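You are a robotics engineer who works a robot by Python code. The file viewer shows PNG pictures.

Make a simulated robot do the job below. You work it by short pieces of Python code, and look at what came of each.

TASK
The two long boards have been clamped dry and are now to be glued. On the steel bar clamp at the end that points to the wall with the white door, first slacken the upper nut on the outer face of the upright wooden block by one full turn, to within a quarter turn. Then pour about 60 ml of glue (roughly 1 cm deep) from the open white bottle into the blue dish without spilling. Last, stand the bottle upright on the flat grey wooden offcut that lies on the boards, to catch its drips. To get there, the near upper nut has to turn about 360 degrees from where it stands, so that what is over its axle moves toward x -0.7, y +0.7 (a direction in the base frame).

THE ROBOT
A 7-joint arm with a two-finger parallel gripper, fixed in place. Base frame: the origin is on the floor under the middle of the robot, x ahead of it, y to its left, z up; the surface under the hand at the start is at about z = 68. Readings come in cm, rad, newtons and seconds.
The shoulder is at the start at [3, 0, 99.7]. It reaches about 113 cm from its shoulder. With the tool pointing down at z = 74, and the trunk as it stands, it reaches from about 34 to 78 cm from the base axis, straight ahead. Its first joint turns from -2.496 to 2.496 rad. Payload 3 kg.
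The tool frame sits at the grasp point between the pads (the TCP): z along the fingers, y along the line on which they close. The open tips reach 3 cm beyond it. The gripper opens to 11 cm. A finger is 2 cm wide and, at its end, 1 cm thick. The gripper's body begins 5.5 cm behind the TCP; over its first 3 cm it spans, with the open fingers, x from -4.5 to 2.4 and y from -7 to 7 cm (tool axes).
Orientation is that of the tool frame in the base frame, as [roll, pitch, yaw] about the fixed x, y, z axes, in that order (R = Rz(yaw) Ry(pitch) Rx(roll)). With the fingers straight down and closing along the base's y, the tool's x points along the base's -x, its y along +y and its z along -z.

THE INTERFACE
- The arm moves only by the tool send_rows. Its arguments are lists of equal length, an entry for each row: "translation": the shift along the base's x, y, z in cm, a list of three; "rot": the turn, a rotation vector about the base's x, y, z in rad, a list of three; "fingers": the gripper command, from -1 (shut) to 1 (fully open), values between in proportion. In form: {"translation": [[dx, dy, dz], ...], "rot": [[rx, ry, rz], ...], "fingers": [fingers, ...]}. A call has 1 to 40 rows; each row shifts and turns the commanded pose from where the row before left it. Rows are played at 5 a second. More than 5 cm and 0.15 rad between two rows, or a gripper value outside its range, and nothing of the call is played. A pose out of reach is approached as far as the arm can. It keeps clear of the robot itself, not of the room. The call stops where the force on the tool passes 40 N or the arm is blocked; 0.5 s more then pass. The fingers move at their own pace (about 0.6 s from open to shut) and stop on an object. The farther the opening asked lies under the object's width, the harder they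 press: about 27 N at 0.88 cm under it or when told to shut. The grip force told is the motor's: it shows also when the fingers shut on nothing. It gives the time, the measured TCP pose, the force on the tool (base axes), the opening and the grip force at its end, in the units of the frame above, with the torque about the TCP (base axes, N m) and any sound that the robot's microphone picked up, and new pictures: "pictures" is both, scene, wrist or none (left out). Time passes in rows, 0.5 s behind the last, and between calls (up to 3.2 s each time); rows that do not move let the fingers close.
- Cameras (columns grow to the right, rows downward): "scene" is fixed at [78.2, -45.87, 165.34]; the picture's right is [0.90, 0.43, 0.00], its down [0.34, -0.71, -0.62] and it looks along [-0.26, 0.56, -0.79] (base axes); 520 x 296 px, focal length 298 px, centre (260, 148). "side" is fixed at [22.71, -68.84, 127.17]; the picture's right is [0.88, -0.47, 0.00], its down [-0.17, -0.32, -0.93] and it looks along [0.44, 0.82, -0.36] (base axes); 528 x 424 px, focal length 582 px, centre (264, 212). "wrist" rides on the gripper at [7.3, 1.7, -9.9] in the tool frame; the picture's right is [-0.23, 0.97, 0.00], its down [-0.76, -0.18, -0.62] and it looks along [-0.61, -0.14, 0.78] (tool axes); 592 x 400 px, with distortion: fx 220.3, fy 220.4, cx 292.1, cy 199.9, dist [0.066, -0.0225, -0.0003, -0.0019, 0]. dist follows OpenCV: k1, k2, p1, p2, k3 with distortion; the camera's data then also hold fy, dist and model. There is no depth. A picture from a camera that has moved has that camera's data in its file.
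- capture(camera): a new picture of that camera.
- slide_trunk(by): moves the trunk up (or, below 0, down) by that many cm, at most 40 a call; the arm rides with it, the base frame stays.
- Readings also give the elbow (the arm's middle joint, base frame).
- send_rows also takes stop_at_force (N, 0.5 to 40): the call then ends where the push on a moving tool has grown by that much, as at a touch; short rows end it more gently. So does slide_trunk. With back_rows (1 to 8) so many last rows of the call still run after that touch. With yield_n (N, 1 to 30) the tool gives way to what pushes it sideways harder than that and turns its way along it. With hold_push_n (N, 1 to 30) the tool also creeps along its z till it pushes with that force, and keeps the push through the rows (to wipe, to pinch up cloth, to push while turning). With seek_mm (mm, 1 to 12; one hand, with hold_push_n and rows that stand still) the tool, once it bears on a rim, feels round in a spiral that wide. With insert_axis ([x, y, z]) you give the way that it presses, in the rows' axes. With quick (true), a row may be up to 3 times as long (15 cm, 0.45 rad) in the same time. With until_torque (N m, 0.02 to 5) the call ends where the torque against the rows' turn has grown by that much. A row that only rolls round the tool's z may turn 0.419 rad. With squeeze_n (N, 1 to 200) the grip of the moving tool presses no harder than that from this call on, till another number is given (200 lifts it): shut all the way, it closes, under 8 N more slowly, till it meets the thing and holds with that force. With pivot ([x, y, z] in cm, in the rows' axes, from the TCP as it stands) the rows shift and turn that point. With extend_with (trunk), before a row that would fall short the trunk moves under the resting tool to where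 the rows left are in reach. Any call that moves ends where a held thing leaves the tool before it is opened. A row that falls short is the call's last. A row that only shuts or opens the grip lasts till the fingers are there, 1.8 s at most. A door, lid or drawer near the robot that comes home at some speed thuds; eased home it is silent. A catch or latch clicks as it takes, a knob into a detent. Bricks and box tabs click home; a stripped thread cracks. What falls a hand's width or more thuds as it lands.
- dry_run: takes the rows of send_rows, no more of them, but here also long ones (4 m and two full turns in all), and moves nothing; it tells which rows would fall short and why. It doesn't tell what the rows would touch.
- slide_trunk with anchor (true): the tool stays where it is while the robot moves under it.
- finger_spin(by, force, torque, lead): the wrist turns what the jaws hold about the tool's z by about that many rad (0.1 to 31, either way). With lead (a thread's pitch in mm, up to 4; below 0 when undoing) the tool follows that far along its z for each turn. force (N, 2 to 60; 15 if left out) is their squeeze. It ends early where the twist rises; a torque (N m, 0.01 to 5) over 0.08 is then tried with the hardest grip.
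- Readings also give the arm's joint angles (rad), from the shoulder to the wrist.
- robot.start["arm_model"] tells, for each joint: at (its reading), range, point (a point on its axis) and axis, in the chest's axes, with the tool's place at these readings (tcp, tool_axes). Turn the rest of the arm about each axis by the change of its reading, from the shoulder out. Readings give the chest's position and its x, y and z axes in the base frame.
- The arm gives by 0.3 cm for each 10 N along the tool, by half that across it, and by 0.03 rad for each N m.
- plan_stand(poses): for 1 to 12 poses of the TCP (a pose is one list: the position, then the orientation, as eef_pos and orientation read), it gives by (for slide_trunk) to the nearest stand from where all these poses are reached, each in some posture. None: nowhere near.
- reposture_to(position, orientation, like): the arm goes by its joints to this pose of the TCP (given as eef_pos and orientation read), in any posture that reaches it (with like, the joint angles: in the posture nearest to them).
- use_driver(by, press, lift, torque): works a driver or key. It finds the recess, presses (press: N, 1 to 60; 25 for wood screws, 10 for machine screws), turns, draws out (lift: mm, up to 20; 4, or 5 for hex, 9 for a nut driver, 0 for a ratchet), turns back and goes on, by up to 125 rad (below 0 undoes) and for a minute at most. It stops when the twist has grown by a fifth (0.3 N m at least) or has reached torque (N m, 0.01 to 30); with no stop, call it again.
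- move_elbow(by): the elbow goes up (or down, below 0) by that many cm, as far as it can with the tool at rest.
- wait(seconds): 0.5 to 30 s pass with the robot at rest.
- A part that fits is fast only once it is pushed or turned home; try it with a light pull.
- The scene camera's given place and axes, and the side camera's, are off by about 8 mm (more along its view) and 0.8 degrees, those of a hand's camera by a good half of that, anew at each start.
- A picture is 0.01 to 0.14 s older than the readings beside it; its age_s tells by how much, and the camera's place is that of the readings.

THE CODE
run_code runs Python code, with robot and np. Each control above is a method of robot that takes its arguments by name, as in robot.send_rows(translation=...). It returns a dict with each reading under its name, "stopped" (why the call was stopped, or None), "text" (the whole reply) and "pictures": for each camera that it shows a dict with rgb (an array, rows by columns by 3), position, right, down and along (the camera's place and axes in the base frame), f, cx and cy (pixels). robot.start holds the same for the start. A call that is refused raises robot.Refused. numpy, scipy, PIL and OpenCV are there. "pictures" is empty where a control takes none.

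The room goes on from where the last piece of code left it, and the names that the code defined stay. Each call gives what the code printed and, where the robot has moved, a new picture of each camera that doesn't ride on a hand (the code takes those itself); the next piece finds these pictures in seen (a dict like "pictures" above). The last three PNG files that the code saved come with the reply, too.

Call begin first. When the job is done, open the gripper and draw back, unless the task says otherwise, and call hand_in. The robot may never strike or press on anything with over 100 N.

Request:
begin()

```text
The code runs in /workdir/runs/start0.
clock: 0.0
eef_pos: [30.81, 35.83, 108.42]
orientation: [-3.14, -0.001, 3.141]
wrist_force: [0.6, -0.1, -0.4]
moment: [0.01, 0.03, 0.01]
finger_gap: 11.0
gripper_force: 0.1
joint angles: [-0.873, 0.106, -0.058, 0.473, 0.138, 0.312, 0.827]
elbow: [18.95, 23.02, 149.27]
trunk travel left (down, up): [-37.5, 11.5]
chest position: [-0.01, 0.21, 108.01]
chest axes: [[1.0, 0.0, -0.0003], [0.0, 1.0, -0.0001], [0.0003, 0.0001, 1.0]]
at 0 s; pictures: scene, side
```

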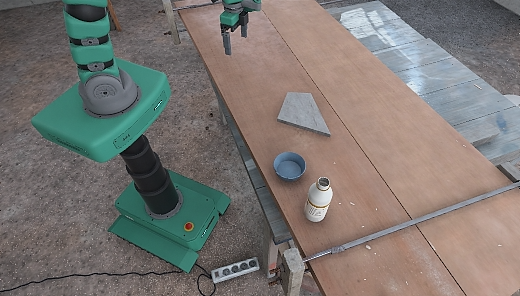

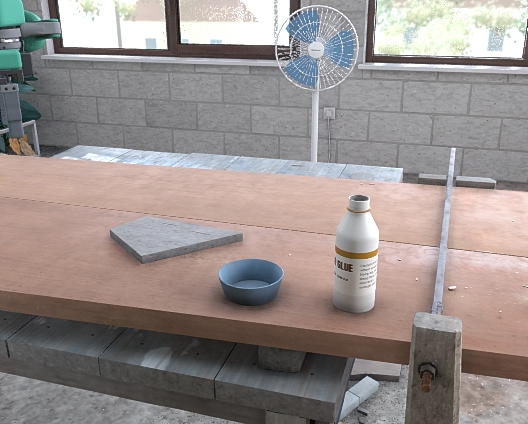

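```python
import numpy as np, cv2
from PIL import Image
print(robot.start.keys())
for k,v in robot.start.items():
    if k not in('pictures',): print(k, v)
for c,p in robot.start['pictures'].items():
    print(c,{k:v for k,v in p.items() if k!='rgb'})
def save(p,name,s=2,crop=None):
    im=p['rgb'] if isinstance(p,dict) else p
    if crop: im=im[crop[1]:crop[3],crop[0]:crop[2]]
    Image.fromarray(im.astype(np.uint8)).resize((int(im.shape[1]*s),int(im.shape[0]*s)),Image.LANCZOS).save(name)
w=robot.capture(camera='wrist')
print(w['text'])
print({k:v for k,v in w['pictures']['wrist'].items() if k!='rgb'})
save(w['pictures']['wrist'],'w.png',2)
save(robot.start['pictures']['scene'],'sc.png',3)
save(robot.start['pictures']['side'],'si.png',3)
```

```text
dict_keys(['stopped', 'text', 'clock', 'eef_pos', 'orientation', 'wrist_force', 'moment', 'finger_gap', 'gripper_force', 'joint angles', 'elbow', 'trunk travel left (down, up)', 'chest position', 'chest axes', 'pictures', 'arm_model'])
stopped None
text clock: 0.0
eef_pos: [30.81, 35.83, 108.42]
orientation: [-3.14, -0.001, 3.141]
wrist_force: [0.6, -0.1, -0.4]
moment: [0.01, 0.03, 0.01]
finger_gap: 11.0
gripper_force: 0.1
joint angles: [-0.873, 0.106, -0.058, 0.473, 0.138, 0.312, 0.827]
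elbow: [18.95, 23.02, 149.27]
trunk travel left (down, up): [-37.5, 11.5]
chest position: [-0.01, 0.21, 108.01]
chest axes: [[1.0, 0.0, -0.0003], [0.0, 1.0, -0.0001], [0.0003, 0.0001, 1.0]]
clock 0.0
eef_pos [30.81, 35.83, 108.42]
orientation [-3.14, -0.001, 3.141]
wrist_force [0.6, -0.1, -0.4]
moment [0.01, 0.03, 0.01]
finger_gap 11.0
gripper_force 0.1
joint angles [-0.873, 0.106, -0.058, 0.473, 0.138, 0.312, 0.827]
elbow [18.95, 23.02, 149.27]
trunk travel left (down, up) [-37.5, 11.5]
chest position [-0.01, 0.21, 108.01]
chest axes [[1.0, 0.0, -0.0003], [0.0, 1.0, -0.0001], [0.0003, 0.0001, 1.0]]
arm_model {'at': [-0.87301, 0.10594, -0.05847, 0.47264, 0.13771, 0.31172, 0.82781], 'range': [[-2.46091, 2.46091], [-0.41888, 0.64577], [-0.62832, 0.62832], [-0.29671, 0.64577], [-2.86234, 2.86234], [-0.68068, 0.68068], [-3.00197, 3.00197]], 'point': [[2.97, -0.01, -8.35], [4.42, 1.74, 14.34], [6.98, 5.45, 28.01], [18.96, 23.17, 40.79], [22.88, 27.44, 36.52], [30.67, 35.91, 20.08], [30.68, 35.91, 14.08]], 'axis': [[0.0003, 0.0001, -1.0], [-2.2989, 1.9274, -0.0006], [1.2208, 1.456, -0.6243], [-3.1378, 2.4408, -0.4437], [0.5449, 0.5927, -0.5931], [-2.209, 2.0298, -0.0011], [0.0009, 0.0004, -1.0]], 'slides': [False, False, False, False, False, False, False], 'tcp': [30.69, 35.91, 0.58], 'tool_axes': [[-1.0, 0.0001, -0.0009], [0.0001, 1.0, 0.0004], [0.0009, 0.0004, -1.0]]}
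scene {'position': array([ 78.2 , -45.87, 165.34]), 'right': array([0.9046, 0.4262, 0.    ]), 'down': array([ 0.3359, -0.7131, -0.6153]), 'along': array([-0.2622,  0.5567, -0.7883]), 'f': 297.5, 'cx': 260.0, 'cy': 148.0, 'age_s': 0.103}
wrist {'position': array([ 23.36,  37.72, 118.23]), 'right': array([0.2265, 0.974 , 0.0015]), 'down': array([ 0.7609, -0.1779,  0.624 ]), 'along': array([ 0.6081, -0.1402, -0.7813]), 'f': 220.3, 'cx': 292.1, 'cy': 199.9, 'fy': 220.4, 'dist': array([ 0.066 , -0.0225, -0.0003, -0.0019,  0.    ]), 'model': 'radial', 'age_s': 0.102}
side {'position': array([ 22.71, -68.84, 127.17]), 'right': array([ 0.8833, -0.4687,  0.    ]), 'down': array([-0.1711, -0.3224, -0.931 ]), 'along': array([ 0.4364,  0.8224, -0.365 ]), 'f': 582.5, 'cx': 264.0, 'cy': 212.0, 'age_s': 0.097}
taken
{'position': array([ 23.36,  37.72, 118.23]), 'right': array([0.2265, 0.974 , 0.0015]), 'down': array([ 0.7609, -0.1779,  0.624 ]), 'along': array([ 0.6081, -0.1402, -0.7813]), 'f': 220.3, 'cx': 292.1, 'cy': 199.9, 'fy': 220.4, 'dist': array([ 0.066 , -0.0225, -0.0003, -0.0019,  0.    ]), 'model': 'radial', 'age_s': 0.102}
at 0 s; pictures: w.png, sc.png, si.png
```

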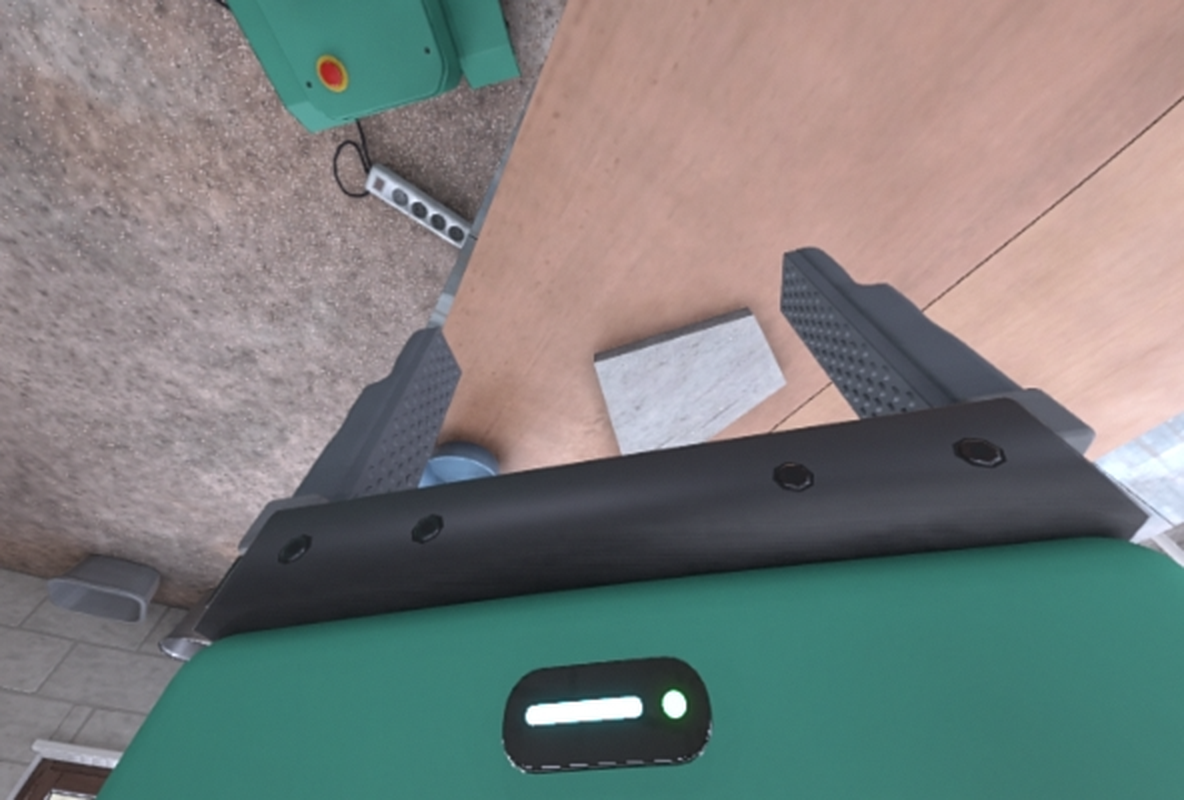

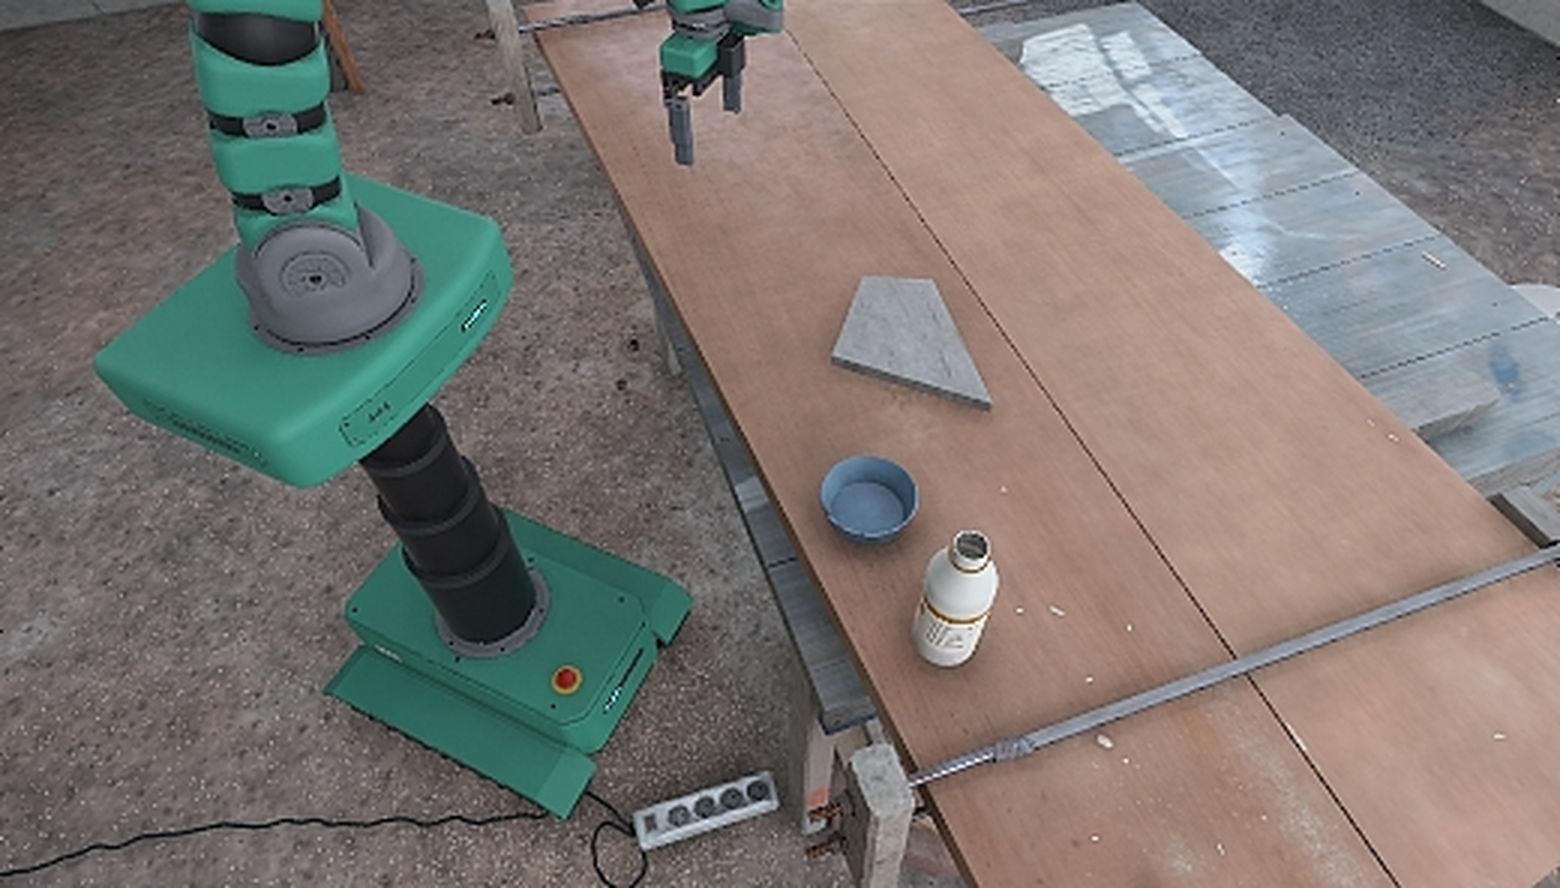

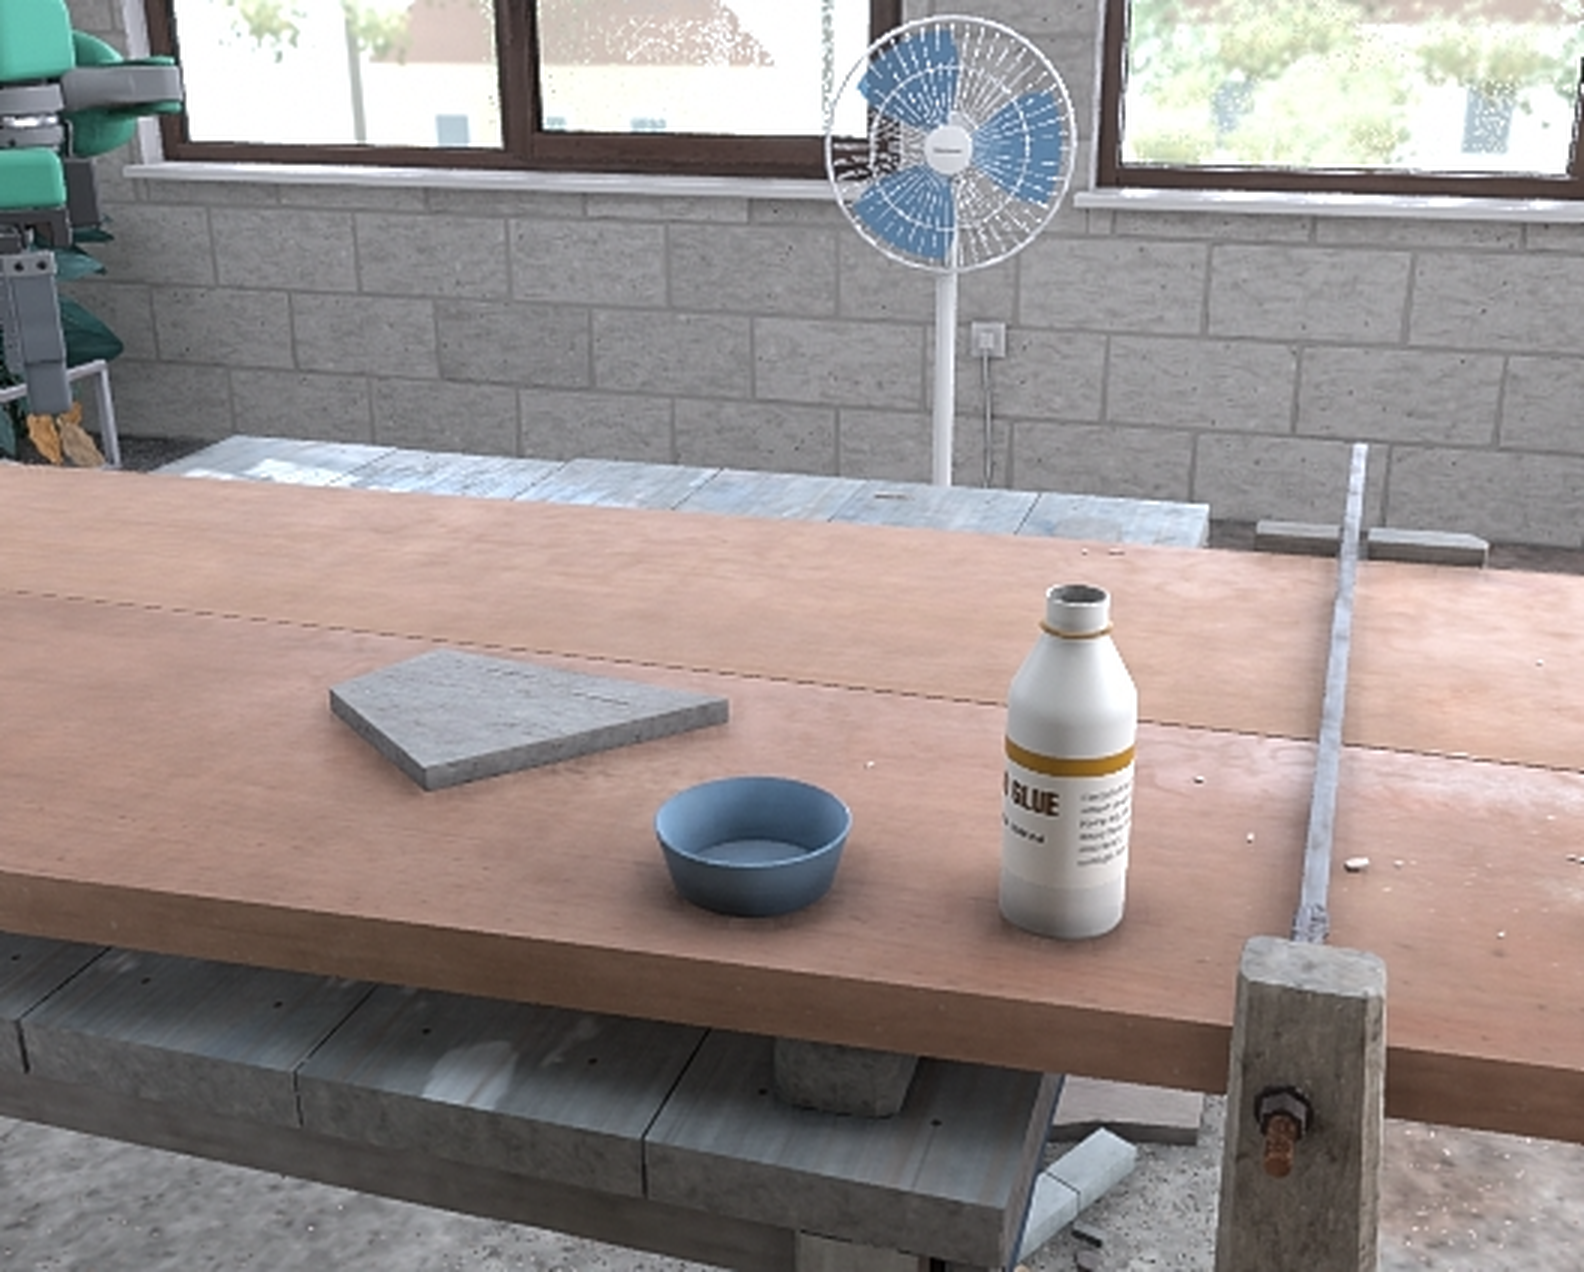

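```python
from scipy.spatial.transform import Rotation as Rot
def ray(p,u,v):
    if 'dist' in p:
        K=np.array([[p['f'],0,p['cx']],[0,p['fy'],p['cy']],[0,0,1]])
        x,y=cv2.undistortPoints(np.array([[[u,v]]],float),K,np.array(p['dist']))[0,0]
    else:
        x=(u-p['cx'])/p['f']; y=(v-p['cy'])/p['f']
    d=p['along']+x*p['right']+y*p['down']
    return np.array(p['position'],float), d/np.linalg.norm(d)
def proj(p,X):
    d=np.array(X,float)-p['position']
    c=np.array([d@p['right'],d@p['down'],d@p['along']])
    if 'dist' in p:
        K=np.array([[p['f'],0,p['cx']],[0,p['fy'],p['cy']],[0,0,1]])
        return cv2.projectPoints(c.reshape(1,3),np.zeros(3),np.zeros(3),K,np.array(p['dist']))[0].ravel()
    return np.array([p['cx']+p['f']*c[0]/c[2],p['cy']+p['f']*c[1]/c[2]])
def tri(*rays):
    A=np.zeros((3,3));b=np.zeros(3)
    for o,d in rays:
        M=np.eye(3)-np.outer(d,d);A+=M;b+=M@o
    X=np.linalg.solve(A,b)
    return X,[round(float(np.linalg.norm(np.cross(X-o,d))),2) for o,d in rays]
def onz(r,z):
    o,d=r; return o+d*(z-o[2])/d[2]
np.set_printoptions(precision=2,suppress=True)
S0=robot.start['pictures']['scene'];D0=robot.start['pictures']['side'];W0=w['pictures']['wrist']
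pts={'mouth':((971,545),(1078,595)),'dishrim':((869,496),(753,822)),'offA':((833,357),(427,770)),'offB':((990,403),(728,701)),'offC':((932,279),(440,648)),'offD':((863,276),(331,690)),
'blocktop':((880,765),(1313,958)),'boltend':((812,812),(1277,1162)),'chip':((1105,741),(1356,863))}
for k,(a,b) in pts.items():
    print(k,*tri(ray(S0,a[0]/3-.33,a[1]/3-.33),ray(D0,b[0]/3-.33,b[1]/3-.33)))
save(S0,'sc.png',8,(250,210,350,296))
save(D0,'si.png',8,(380,290,490,424))
```

```text
mouth [75.73 -0.22 96.12] [0.18, 0.18]
dishrim [62.51 11.28 80.8 ] [0.14, 0.14]
offA [49.36 31.86 78.35] [0.19, 0.19]
offB [70.92 32.4  78.72] [0.41, 0.41]
offC [56.35 51.84 78.53] [0.33, 0.33]
offD [47.14 48.29 78.34] [0.42, 0.42]
blocktop [ 75.29 -18.77  84.88] [0.75, 0.75]
boltend [ 70.66 -22.91  77.97] [0.44, 0.44]
chip [94.05 -4.17 77.6 ] [0.31, 0.31]
at 0 s; pictures: sc.png, si.png
```

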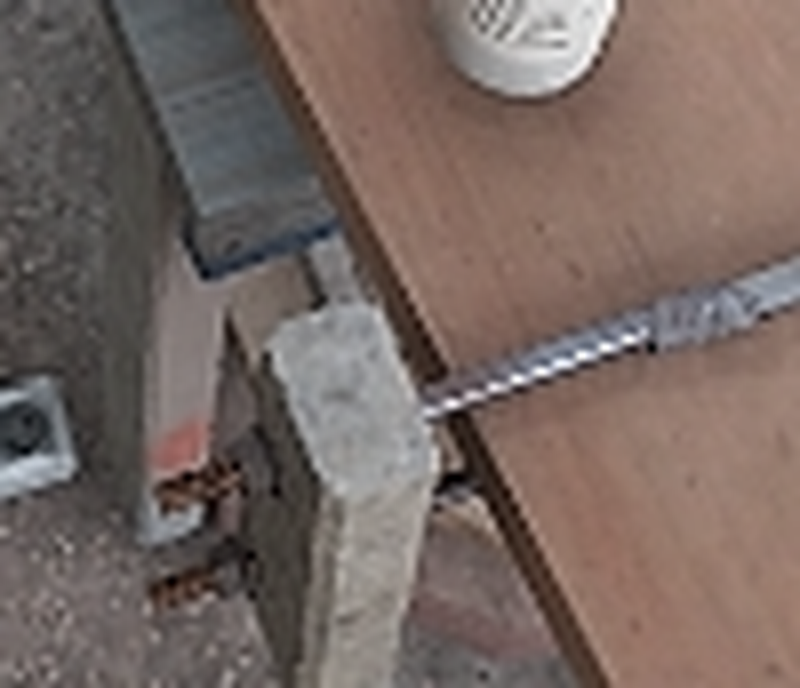

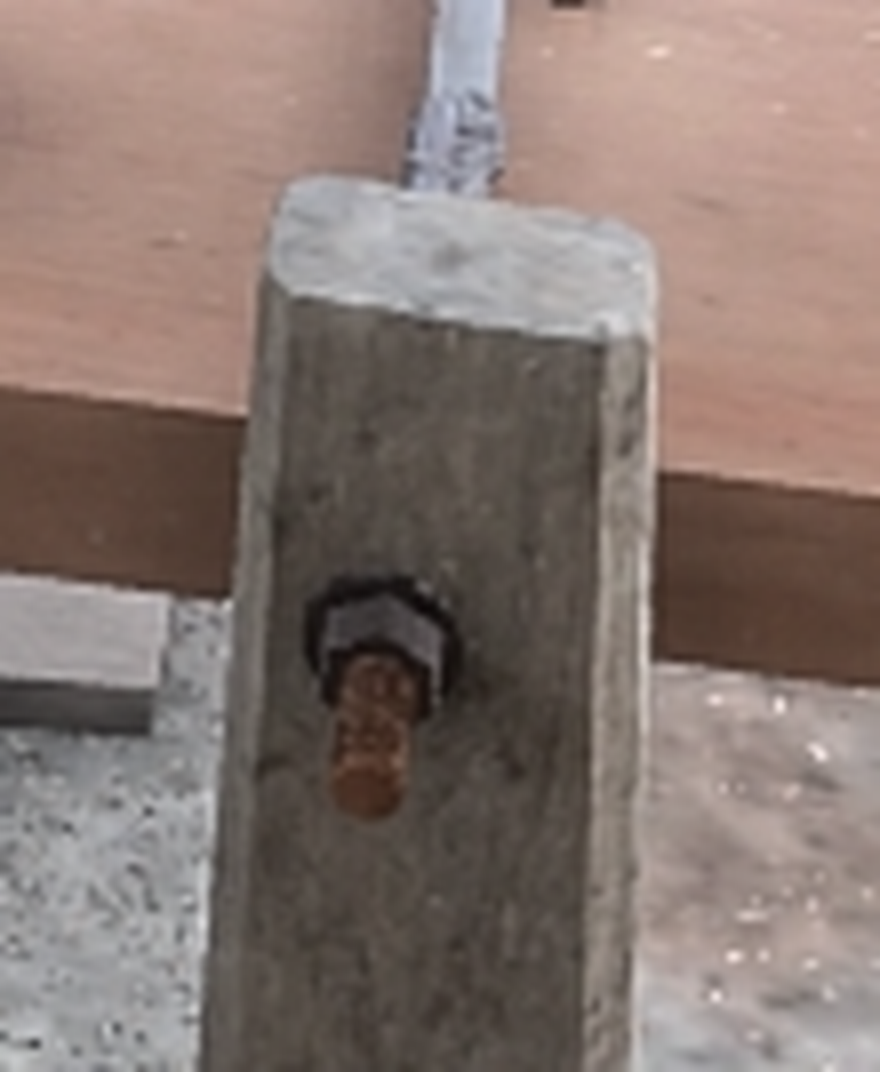

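```python
# board direction
for z in (77,):
    a=onz(ray(D0,0/3,591/3),z); b=onz(ray(D0,1583/3,773/3),z); print(a,b,np.degrees(np.arctan2(*(b-a)[[1,0]])))
    a=onz(ray(S0,790/3,33/3),z); b=onz(ray(S0,1396/3,886/3),z); print(a,b,np.degrees(np.arctan2(*(b-a)[[1,0]])))
    a=onz(ray(D0,0/3,868/3),z); b=onz(ray(D0,1583/3,1069/3),z); print('edge',a,b,np.degrees(np.arctan2(*(b-a)[[1,0]])))
    a=onz(ray(S0,1030/3,742/3),z+1); b=onz(ray(S0,1558/3,553/3),z+1); print('bar',a,b,np.degrees(np.arctan2(*(b-a)[[1,0]])))
    a=onz(ray(D0,1313/3,900/3),z+1); b=onz(ray(D0,1360/3,446/3),z+1); print('bar',a,b,np.degrees(np.arctan2(*(b-a)[[1,0]])))
AM=robot.start['arm_model']
def fk(q,chest=np.array([0,0.2,108.])):
    R=np.eye(3);t=np.zeros(3);P=[]
    for i in range(7):
        ax=np.array(AM['axis'][i]);pt=np.array(AM['point'][i])
        P.append(R@pt+t+chest)
        Ri=Rot.from_rotvec(ax*(q[i]-AM['at'][i])).as_matrix()
        t=R@(pt-Ri@pt)+t; R=R@Ri
    return R@np.array(AM['tcp'])+t+chest, R@np.array(AM['tool_axes']).T, np.array(P)
last=robot.start
def upd(r):
    global last
    if 'eef_pos' in r: last=r
    return r
def pose(r=None):
    r=r or last
    return np.array(r['eef_pos'],float),Rot.from_euler('xyz',r['orientation']).as_matrix()
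def eul(R): return Rot.from_matrix(R).as_euler('xyz').tolist()
def frame(z,x):
    z=np.array(z,float);z/=np.linalg.norm(z);x=np.array(x,float);x=x-z*(x@z);x/=np.linalg.norm(x)
    return np.stack([x,np.cross(z,x),z],1)
cmdP,cmdR=pose(); G=1.0
def rows_to(P,R,P0=None,R0=None,step=3.0,rstep=0.1,g=None,n=None):
    P0=cmdP if P0 is None else P0; R0=cmdR if R0 is None else R0
    d=np.array(P,float)-P0; rv=Rot.from_matrix(R@R0.T).as_rotvec()
    n=n or max(1,int(np.ceil(max(np.linalg.norm(d)/step,np.linalg.norm(rv)/rstep))))
    return dict(translation=[(d/n).tolist()]*n,rot=[(rv/n).tolist()]*n,fingers=[G if g is None else g]*n)
def brief(r):
    print({k:r.get(k) for k in('stopped','clock','eef_pos','orientation','wrist_force','moment','finger_gap','gripper_force','joint angles','elbow')})
a45=np.array([1,1,0])/2**.5
Rn=frame(a45,[0,0,1])
nut=np.array([73.3,-20.5,78])
print(robot.plan_stand(poses=[list(nut-a45*3)+eul(Rn),list(nut-a45*15)+eul(Rn)])['text'])
print(robot.dry_run(**rows_to(nut-a45*15+[0,0,10],Rn))['text'])
```

```text
[28.66 84.62 77.  ] [116.96  -1.83  77.  ] -44.396193532097584
[  7.04 109.81  77.  ] [120.91  -5.64  77.  ] -45.3945377559559
edge [24.08 33.02 77.  ] [ 89.57 -24.17  77.  ] -41.132859928051694
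bar [87.28 -7.38 78.  ] [135.59  39.21  78.  ] 43.96181325298086
bar [88.24 -7.19 78.  ] [161.05  62.6   78.  ] 43.78968539102273
solution.py:74: UserWarning: Gimbal lock detected. Setting third angle to zero since it is not possible to uniquely determine all angles.
by: 0.0
every row is in reach
at 0 s; pictures: scene, side
```

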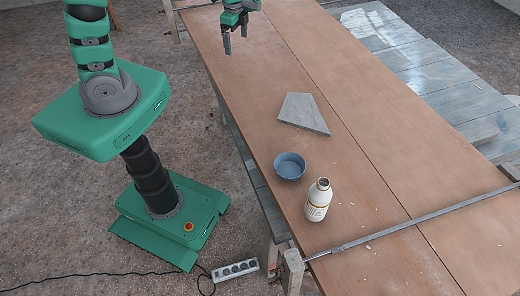

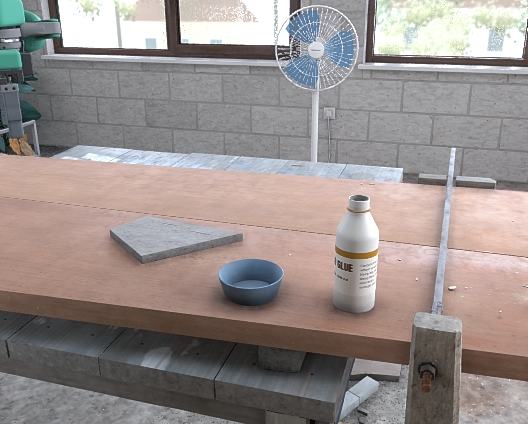

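```python
import warnings; warnings.filterwarnings('ignore')
def send(rows,**kw):
    global cmdP,cmdR,G
    n=len(rows['translation']); r=None
    for i in range(0,n,40):
        part={k:v[i:i+40] for k,v in rows.items()}
        r=upd(robot.send_rows(**part,**kw))
        G=part['fingers'][-1]
        if r['stopped']:
            print('STOPPED',r['stopped']); cmdP,cmdR=pose(r); return r
        for t,rv in zip(part['translation'],part['rot']):
            cmdP=cmdP+np.array(t); cmdR=Rot.from_rotvec(rv).as_matrix()@cmdR
    return r
def go(P,R=None,step=3.0,rstep=0.1,g=None,n=None,**kw):
    R=cmdR if R is None else R
    r=send(rows_to(P,R,step=step,rstep=rstep,g=g,n=n),**kw)
    return r
def cap(c='wrist'):
    return robot.capture(camera=c)['pictures'][c]
Rd=frame([0,0,-1],[-1,0,0])
rows=rows_to([64,12,112],Rd); print(robot.dry_run(**rows)['text'])
r=go([64,12,112],Rd); print(r['text'])
W1=cap(); save(W1,'w.png',2)
print(fk(r['joint angles'],np.array(r['chest position']))[0])
```

```text
every row is in reach
clock: 4.0
eef_pos: [64.1, 12.05, 112.25]
orientation: [-3.14, -0.001, 3.141]
wrist_force: [-0.5, 0.0, -1.1]
moment: [0.03, 0.04, 0.0]
finger_gap: 11.0
gripper_force: 0.1
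joint angles: [-0.374, 0.244, 0.129, 0.239, -0.194, 0.478, 0.223]
elbow: [41.87, 7.01, 144.29]
joints allow a turn about the tool's z of: [2.793, -3.142]
trunk travel left (down, up): [-37.5, 11.5]
chest position: [0.01, 0.2, 108.01]
chest axes: [[1.0, 0.0, -0.0006], [0.0, 1.0, 0.0], [0.0006, 0.0, 1.0]]
[ 62.88  14.91 106.54]
at 4 s; pictures: scene, side, w.png
```

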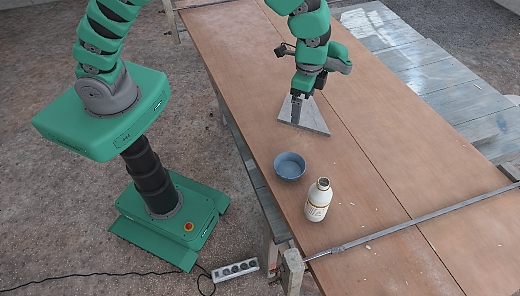

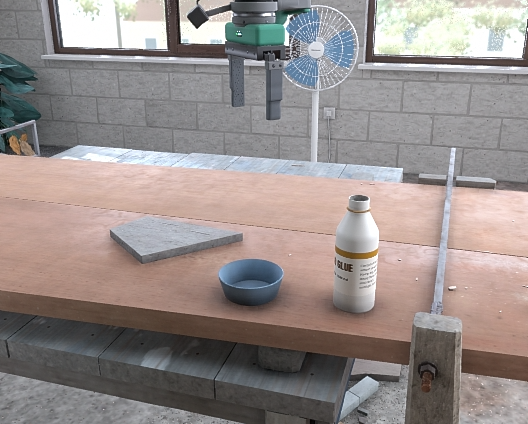

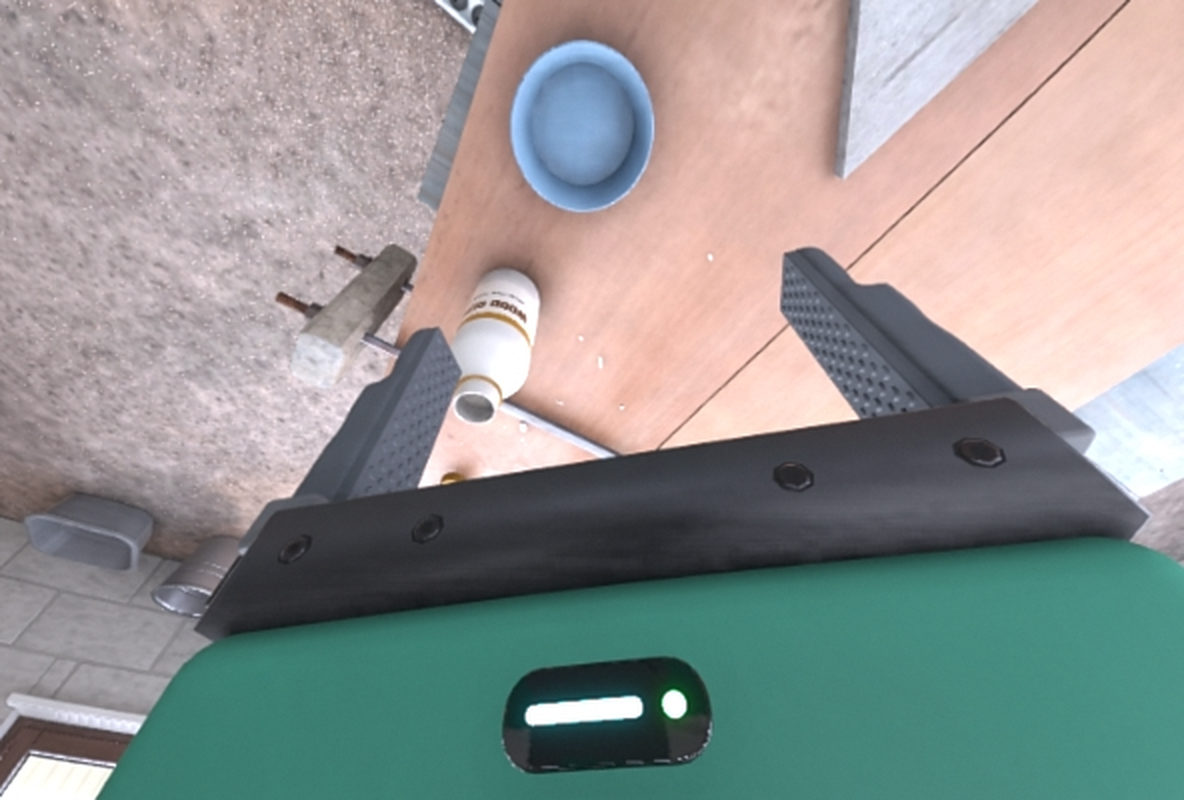

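```python
S1=seen['scene'];D1=seen['side']
save(S1,'sc.png',7,(250,0,390,140))
save(D1,'si.png',7,(170,0,330,130))
P,R=pose()
for s in(-1,1):
    t=P+R@[0,s*6,3]; print(proj(S1,t),proj(D1,t),proj(W1,P+R@[1,s*5.5,3])*2,proj(W1,P+R@[-1,s*5.5,3])*2)
R2=Rot.from_rotvec([0,-0.25,0]).as_matrix()@Rd
print(robot.dry_run(**rows_to([86,-2,110],R2))['text'])
print(robot.dry_run(**rows_to([82,-2,108],Rd))['text'])
```

```text
[296.28 119.91] [273.84 113.66] [414.65 345.03] [440.62 391.47]
[311.61  91.72] [238.76 100.42] [753.79 272.67] [753.06 330.35]
would fall short: row 8, 9 (row 8: the arm can't take that pose from this posture; short by 1.4 cm and 0.017 rad; no clear posture reaches the last pose from here; it does with the tool turned by [0.175, -0.192, 0.052] rad about the base axes; with extend_with the robot looks for a place from which the rows are in reach)
would fall short: row 7, 8 (row 7: joint 6 at its end (1 is at the shoulder); short by 2.8 cm and 0.0 rad; no clear posture reaches the last pose from here; it does with the tool turned by [0.192, -0.192, 0.0] rad about the base axes; with extend_with the robot looks for a place from which the rows are in reach)
at 4 s; pictures: scene, side, sc.png, si.png
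```

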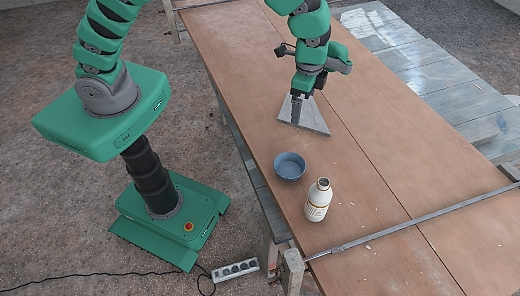

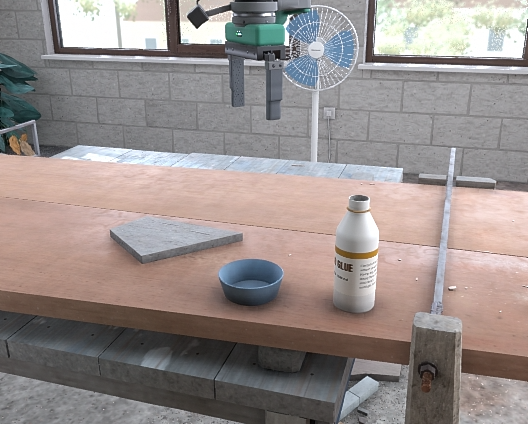

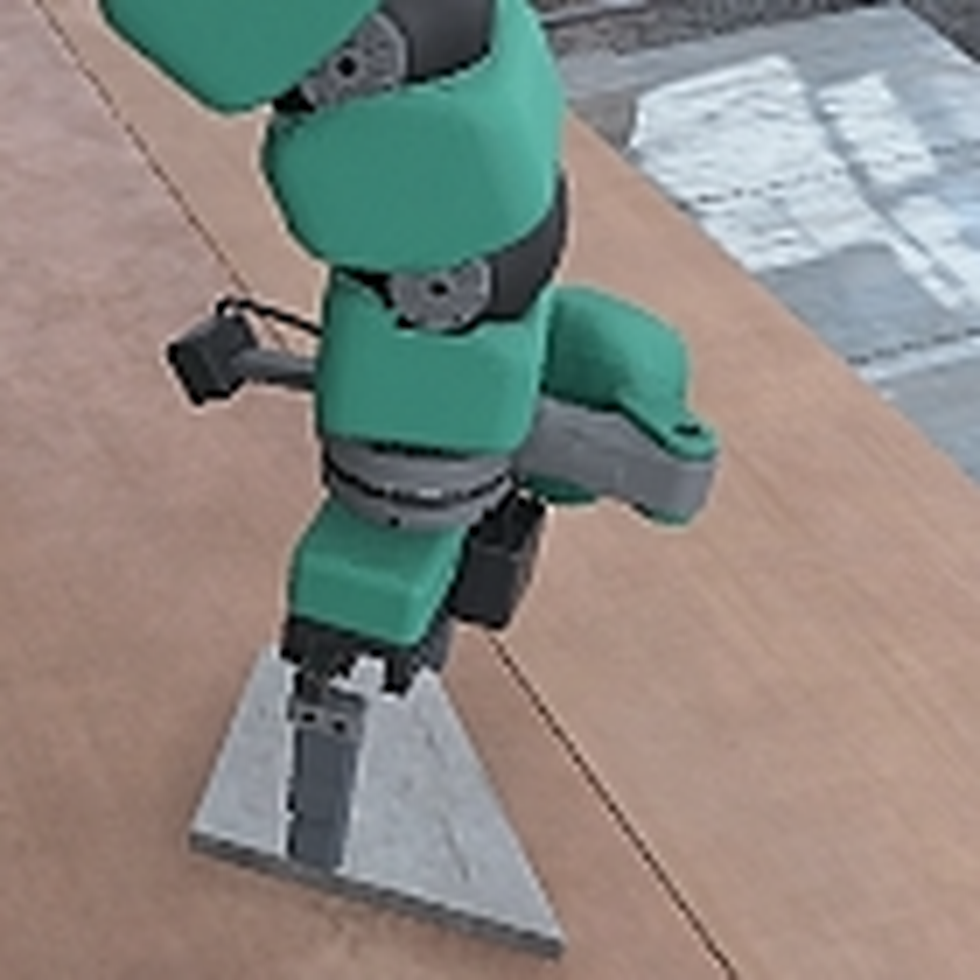

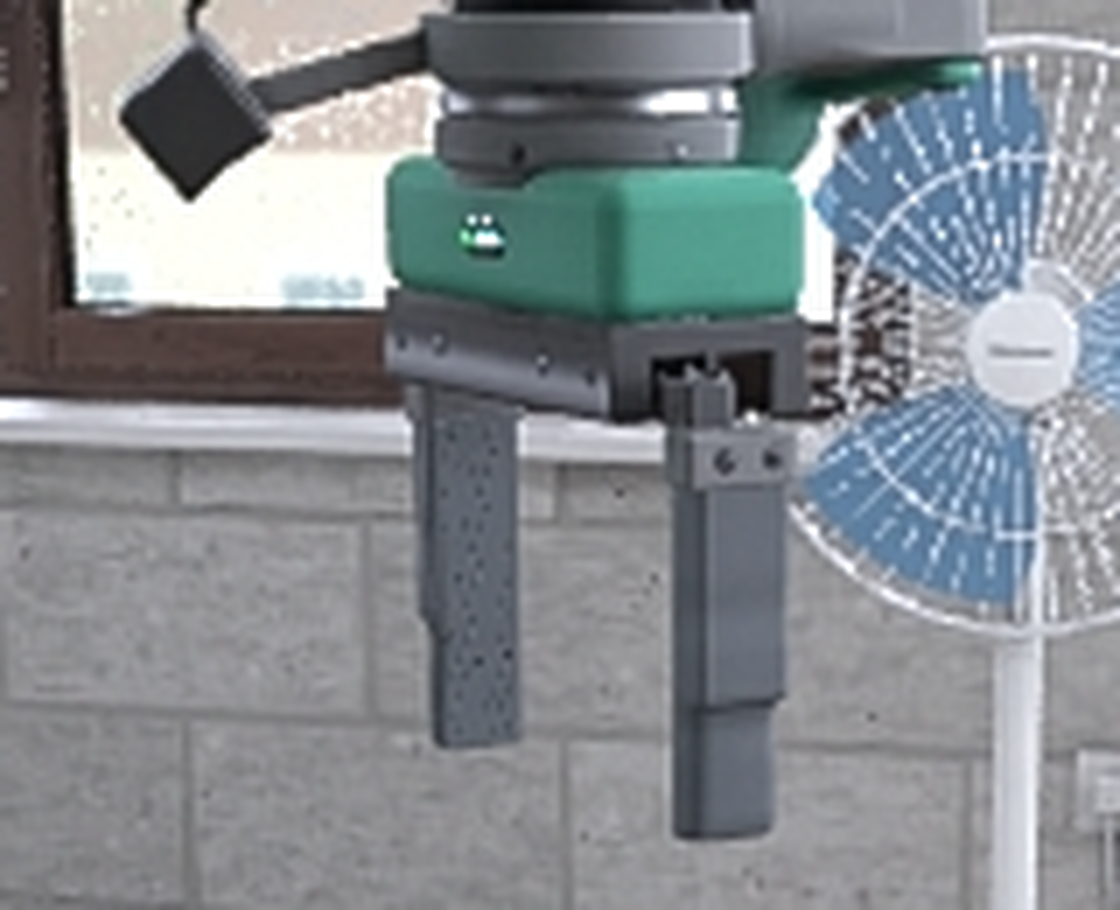

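```python
views=[]
def snap(tag=''):
    r=upd(robot.wait(seconds=0.5))
    p=cap(); P,R=pose(r)
    v=dict(w=p,P=P,R=R,tag=tag,gap=r['finger_gap'],scene=cap('scene'),side=cap('side')); views.append(v); return v
def RZ(a): return Rot.from_rotvec([0,0,a]).as_matrix()
def RY(a): return Rot.from_rotvec([0,a,0]).as_matrix()
def RX(a): return Rot.from_rotvec([a,0,0]).as_matrix()
snap('a')
plan=[([62,18,100],RZ(0.9)@Rd),([58,24,98],RZ(1.7)@Rd),([60,20,100],RZ(0.0)@RY(0.3)@Rd),([60,12,104],RZ(-0.8)@Rd),([62,0,106],RZ(-1.5)@Rd)]
for P,R in plan:
    t=robot.dry_run(**rows_to(P,R,rstep=0.13))['text']; print(t)
    if 'every row' not in t: continue
    r=go(P,R,rstep=0.13); snap(); brief(last)
im=np.vstack([np.hstack([v['w']['rgb'] for v in views[i:i+2]]) for i in range(0,len(views)//2*2,2)])
save(im,'w.png',1.3)
```

```text
every row is in reach
{'stopped': None, 'clock': 6.8, 'eef_pos': [62.0, 17.89, 100.18], 'orientation': [-3.14, 0.001, -2.243], 'wrist_force': [-0.6, 0.3, 0.5], 'moment': [0.0, 0.02, -0.02], 'finger_gap': 11.0, 'gripper_force': 0.0, 'joint angles': [-0.464, 0.274, 0.147, 0.304, -0.225, 0.363, -0.548], 'elbow': [43.78, 11.37, 138.15]}
every row is in reach
{'stopped': None, 'clock': 9.1, 'eef_pos': [57.99, 24.21, 98.15], 'orientation': [3.141, 0.0, -1.444], 'wrist_force': [0.0, -0.2, -1.0], 'moment': [0.02, -0.01, 0.0], 'finger_gap': 11.0, 'gripper_force': 0.1, 'joint angles': [-0.59, 0.269, 0.164, 0.33, -0.267, 0.335, -1.203], 'elbow': [41.74, 15.47, 137.59]}
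every row is in reach
{'stopped': None, 'clock': 12.8, 'eef_pos': [59.83, 19.99, 100.14], 'orientation': [3.134, -0.297, 3.141], 'wrist_force': [0.2, 0.4, 0.1], 'moment': [-0.04, 0.0, -0.03], 'finger_gap': 11.0, 'gripper_force': 0.0, 'joint angles': [-0.599, 0.335, 0.225, 0.195, -0.154, 0.532, 0.264], 'elbow': [46.35, 13.66, 134.14]}
every row is in reach
{'stopped': None, 'clock': 15.2, 'eef_pos': [59.98, 12.25, 104.01], 'orientation': [-3.138, 0.0, 2.341], 'wrist_force': [-0.9, 0.4, -0.4], 'moment': [-0.01, 0.0, 0.03], 'finger_gap': 11.0, 'gripper_force': 0.0, 'joint angles': [-0.393, 0.229, 0.168, 0.337, -0.291, 0.367, 1.114], 'elbow': [41.29, 6.47, 141.84]}
every row is in reach
{'stopped': None, 'clock': 17.4, 'eef_pos': [61.96, 0.1, 105.97], 'orientation': [3.136, 0.001, 1.642], 'wrist_force': [0.3, 0.2, -0.2], 'moment': [-0.01, -0.01, 0.02], 'finger_gap': 11.0, 'gripper_force': 0.1, 'joint angles': [-0.173, 0.225, 0.152, 0.325, -0.26, 0.384, 1.583], 'elbow': [41.61, -1.87, 142.82]}
at 17 s; pictures: scene, side, w.png
```

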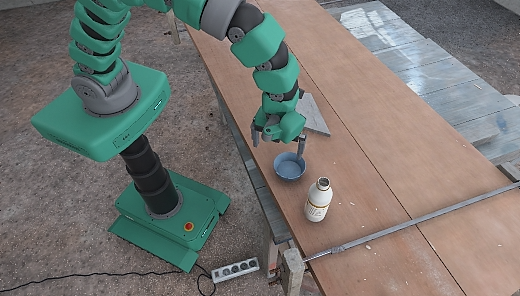

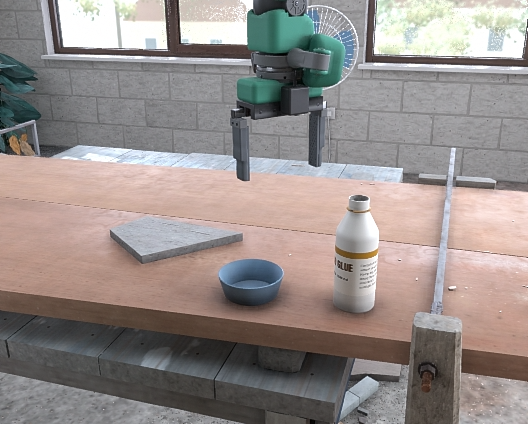

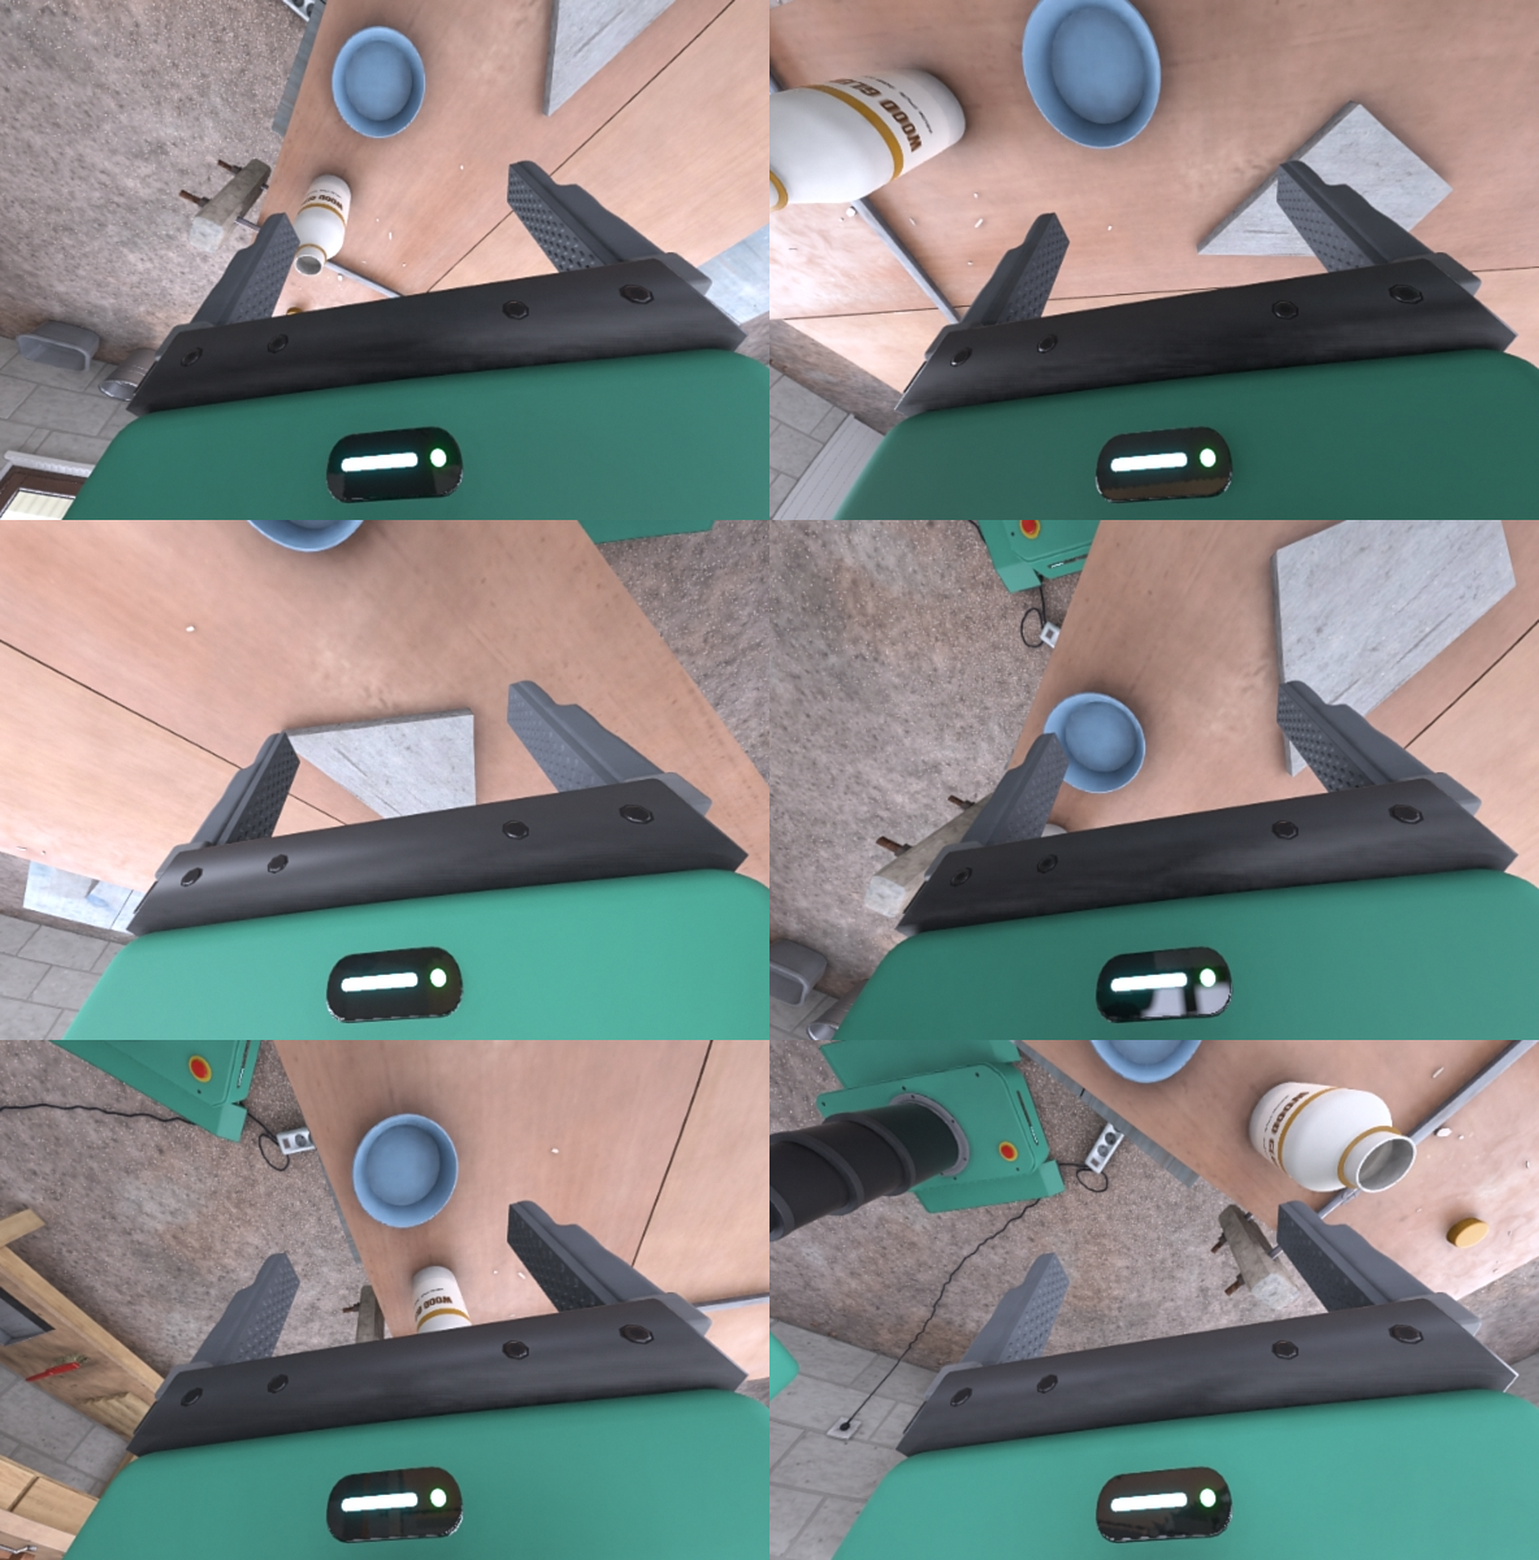

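```python
ez=np.array([0,0,1.]); b45=np.array([-1,1,0])/2**.5
def tiltframe(a,pitch):
    return frame(a*np.cos(pitch)-ez*np.sin(pitch),a*np.sin(pitch)+ez*np.cos(pitch))
plan=[([58,-28,104],tiltframe(a45,1.2)),([60,-34,90],tiltframe(a45,0.6))]
for P,R in plan:
    t=robot.dry_run(**rows_to(P,R,rstep=0.13))['text']; print(t)
    if 'every row' not in t: break
    r=go(P,R,rstep=0.13); snap(); brief(last)
print(last['text'])
save(views[-1]['w'],'w.png',2)
```

```text
every row is in reach
{'stopped': None, 'clock': 20.2, 'eef_pos': [57.74, -27.81, 104.05], 'orientation': [3.135, -0.372, 0.786], 'wrist_force': [-0.5, 0.7, -0.5], 'moment': [0.02, 0.02, 0.01], 'finger_gap': 11.0, 'gripper_force': 0.0, 'joint angles': [0.136, 0.223, 0.424, 0.291, -0.29, 0.367, 1.733], 'elbow': [31.95, -25.71, 138.24]}
every row is in reach
{'stopped': None, 'clock': 23.0, 'eef_pos': [59.72, -33.92, 90.29], 'orientation': [3.13, -0.967, 0.795], 'wrist_force': [-1.0, 0.2, -1.0], 'moment': [0.02, -0.03, -0.04], 'finger_gap': 11.0, 'gripper_force': 0.0, 'joint angles': [0.23, 0.428, 0.504, 0.192, 0.639, 0.476, 0.937], 'elbow': [33.46, -33.93, 119.29]}
clock: 23.0
eef_pos: [59.72, -33.92, 90.29]
orientation: [3.13, -0.967, 0.795]
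wrist_force: [-1.0, 0.2, -1.0]
mean force: [-0.11, -0.29, 0.0]
moment: [0.02, -0.03, -0.04]
finger_gap: 11.0
gripper_force: 0.0
joint angles: [0.23, 0.428, 0.504, 0.192, 0.639, 0.476, 0.937]
elbow: [33.46, -33.93, 119.29]
trunk travel left (down, up): [-37.1, 11.9]
chest position: [0.06, -0.0, 107.63]
chest axes: [[1.0, 0.0, -0.0006], [0.0, 1.0, 0.0001], [0.0006, -0.0001, 1.0]]
at 23 s; pictures: scene, side, w.png
```

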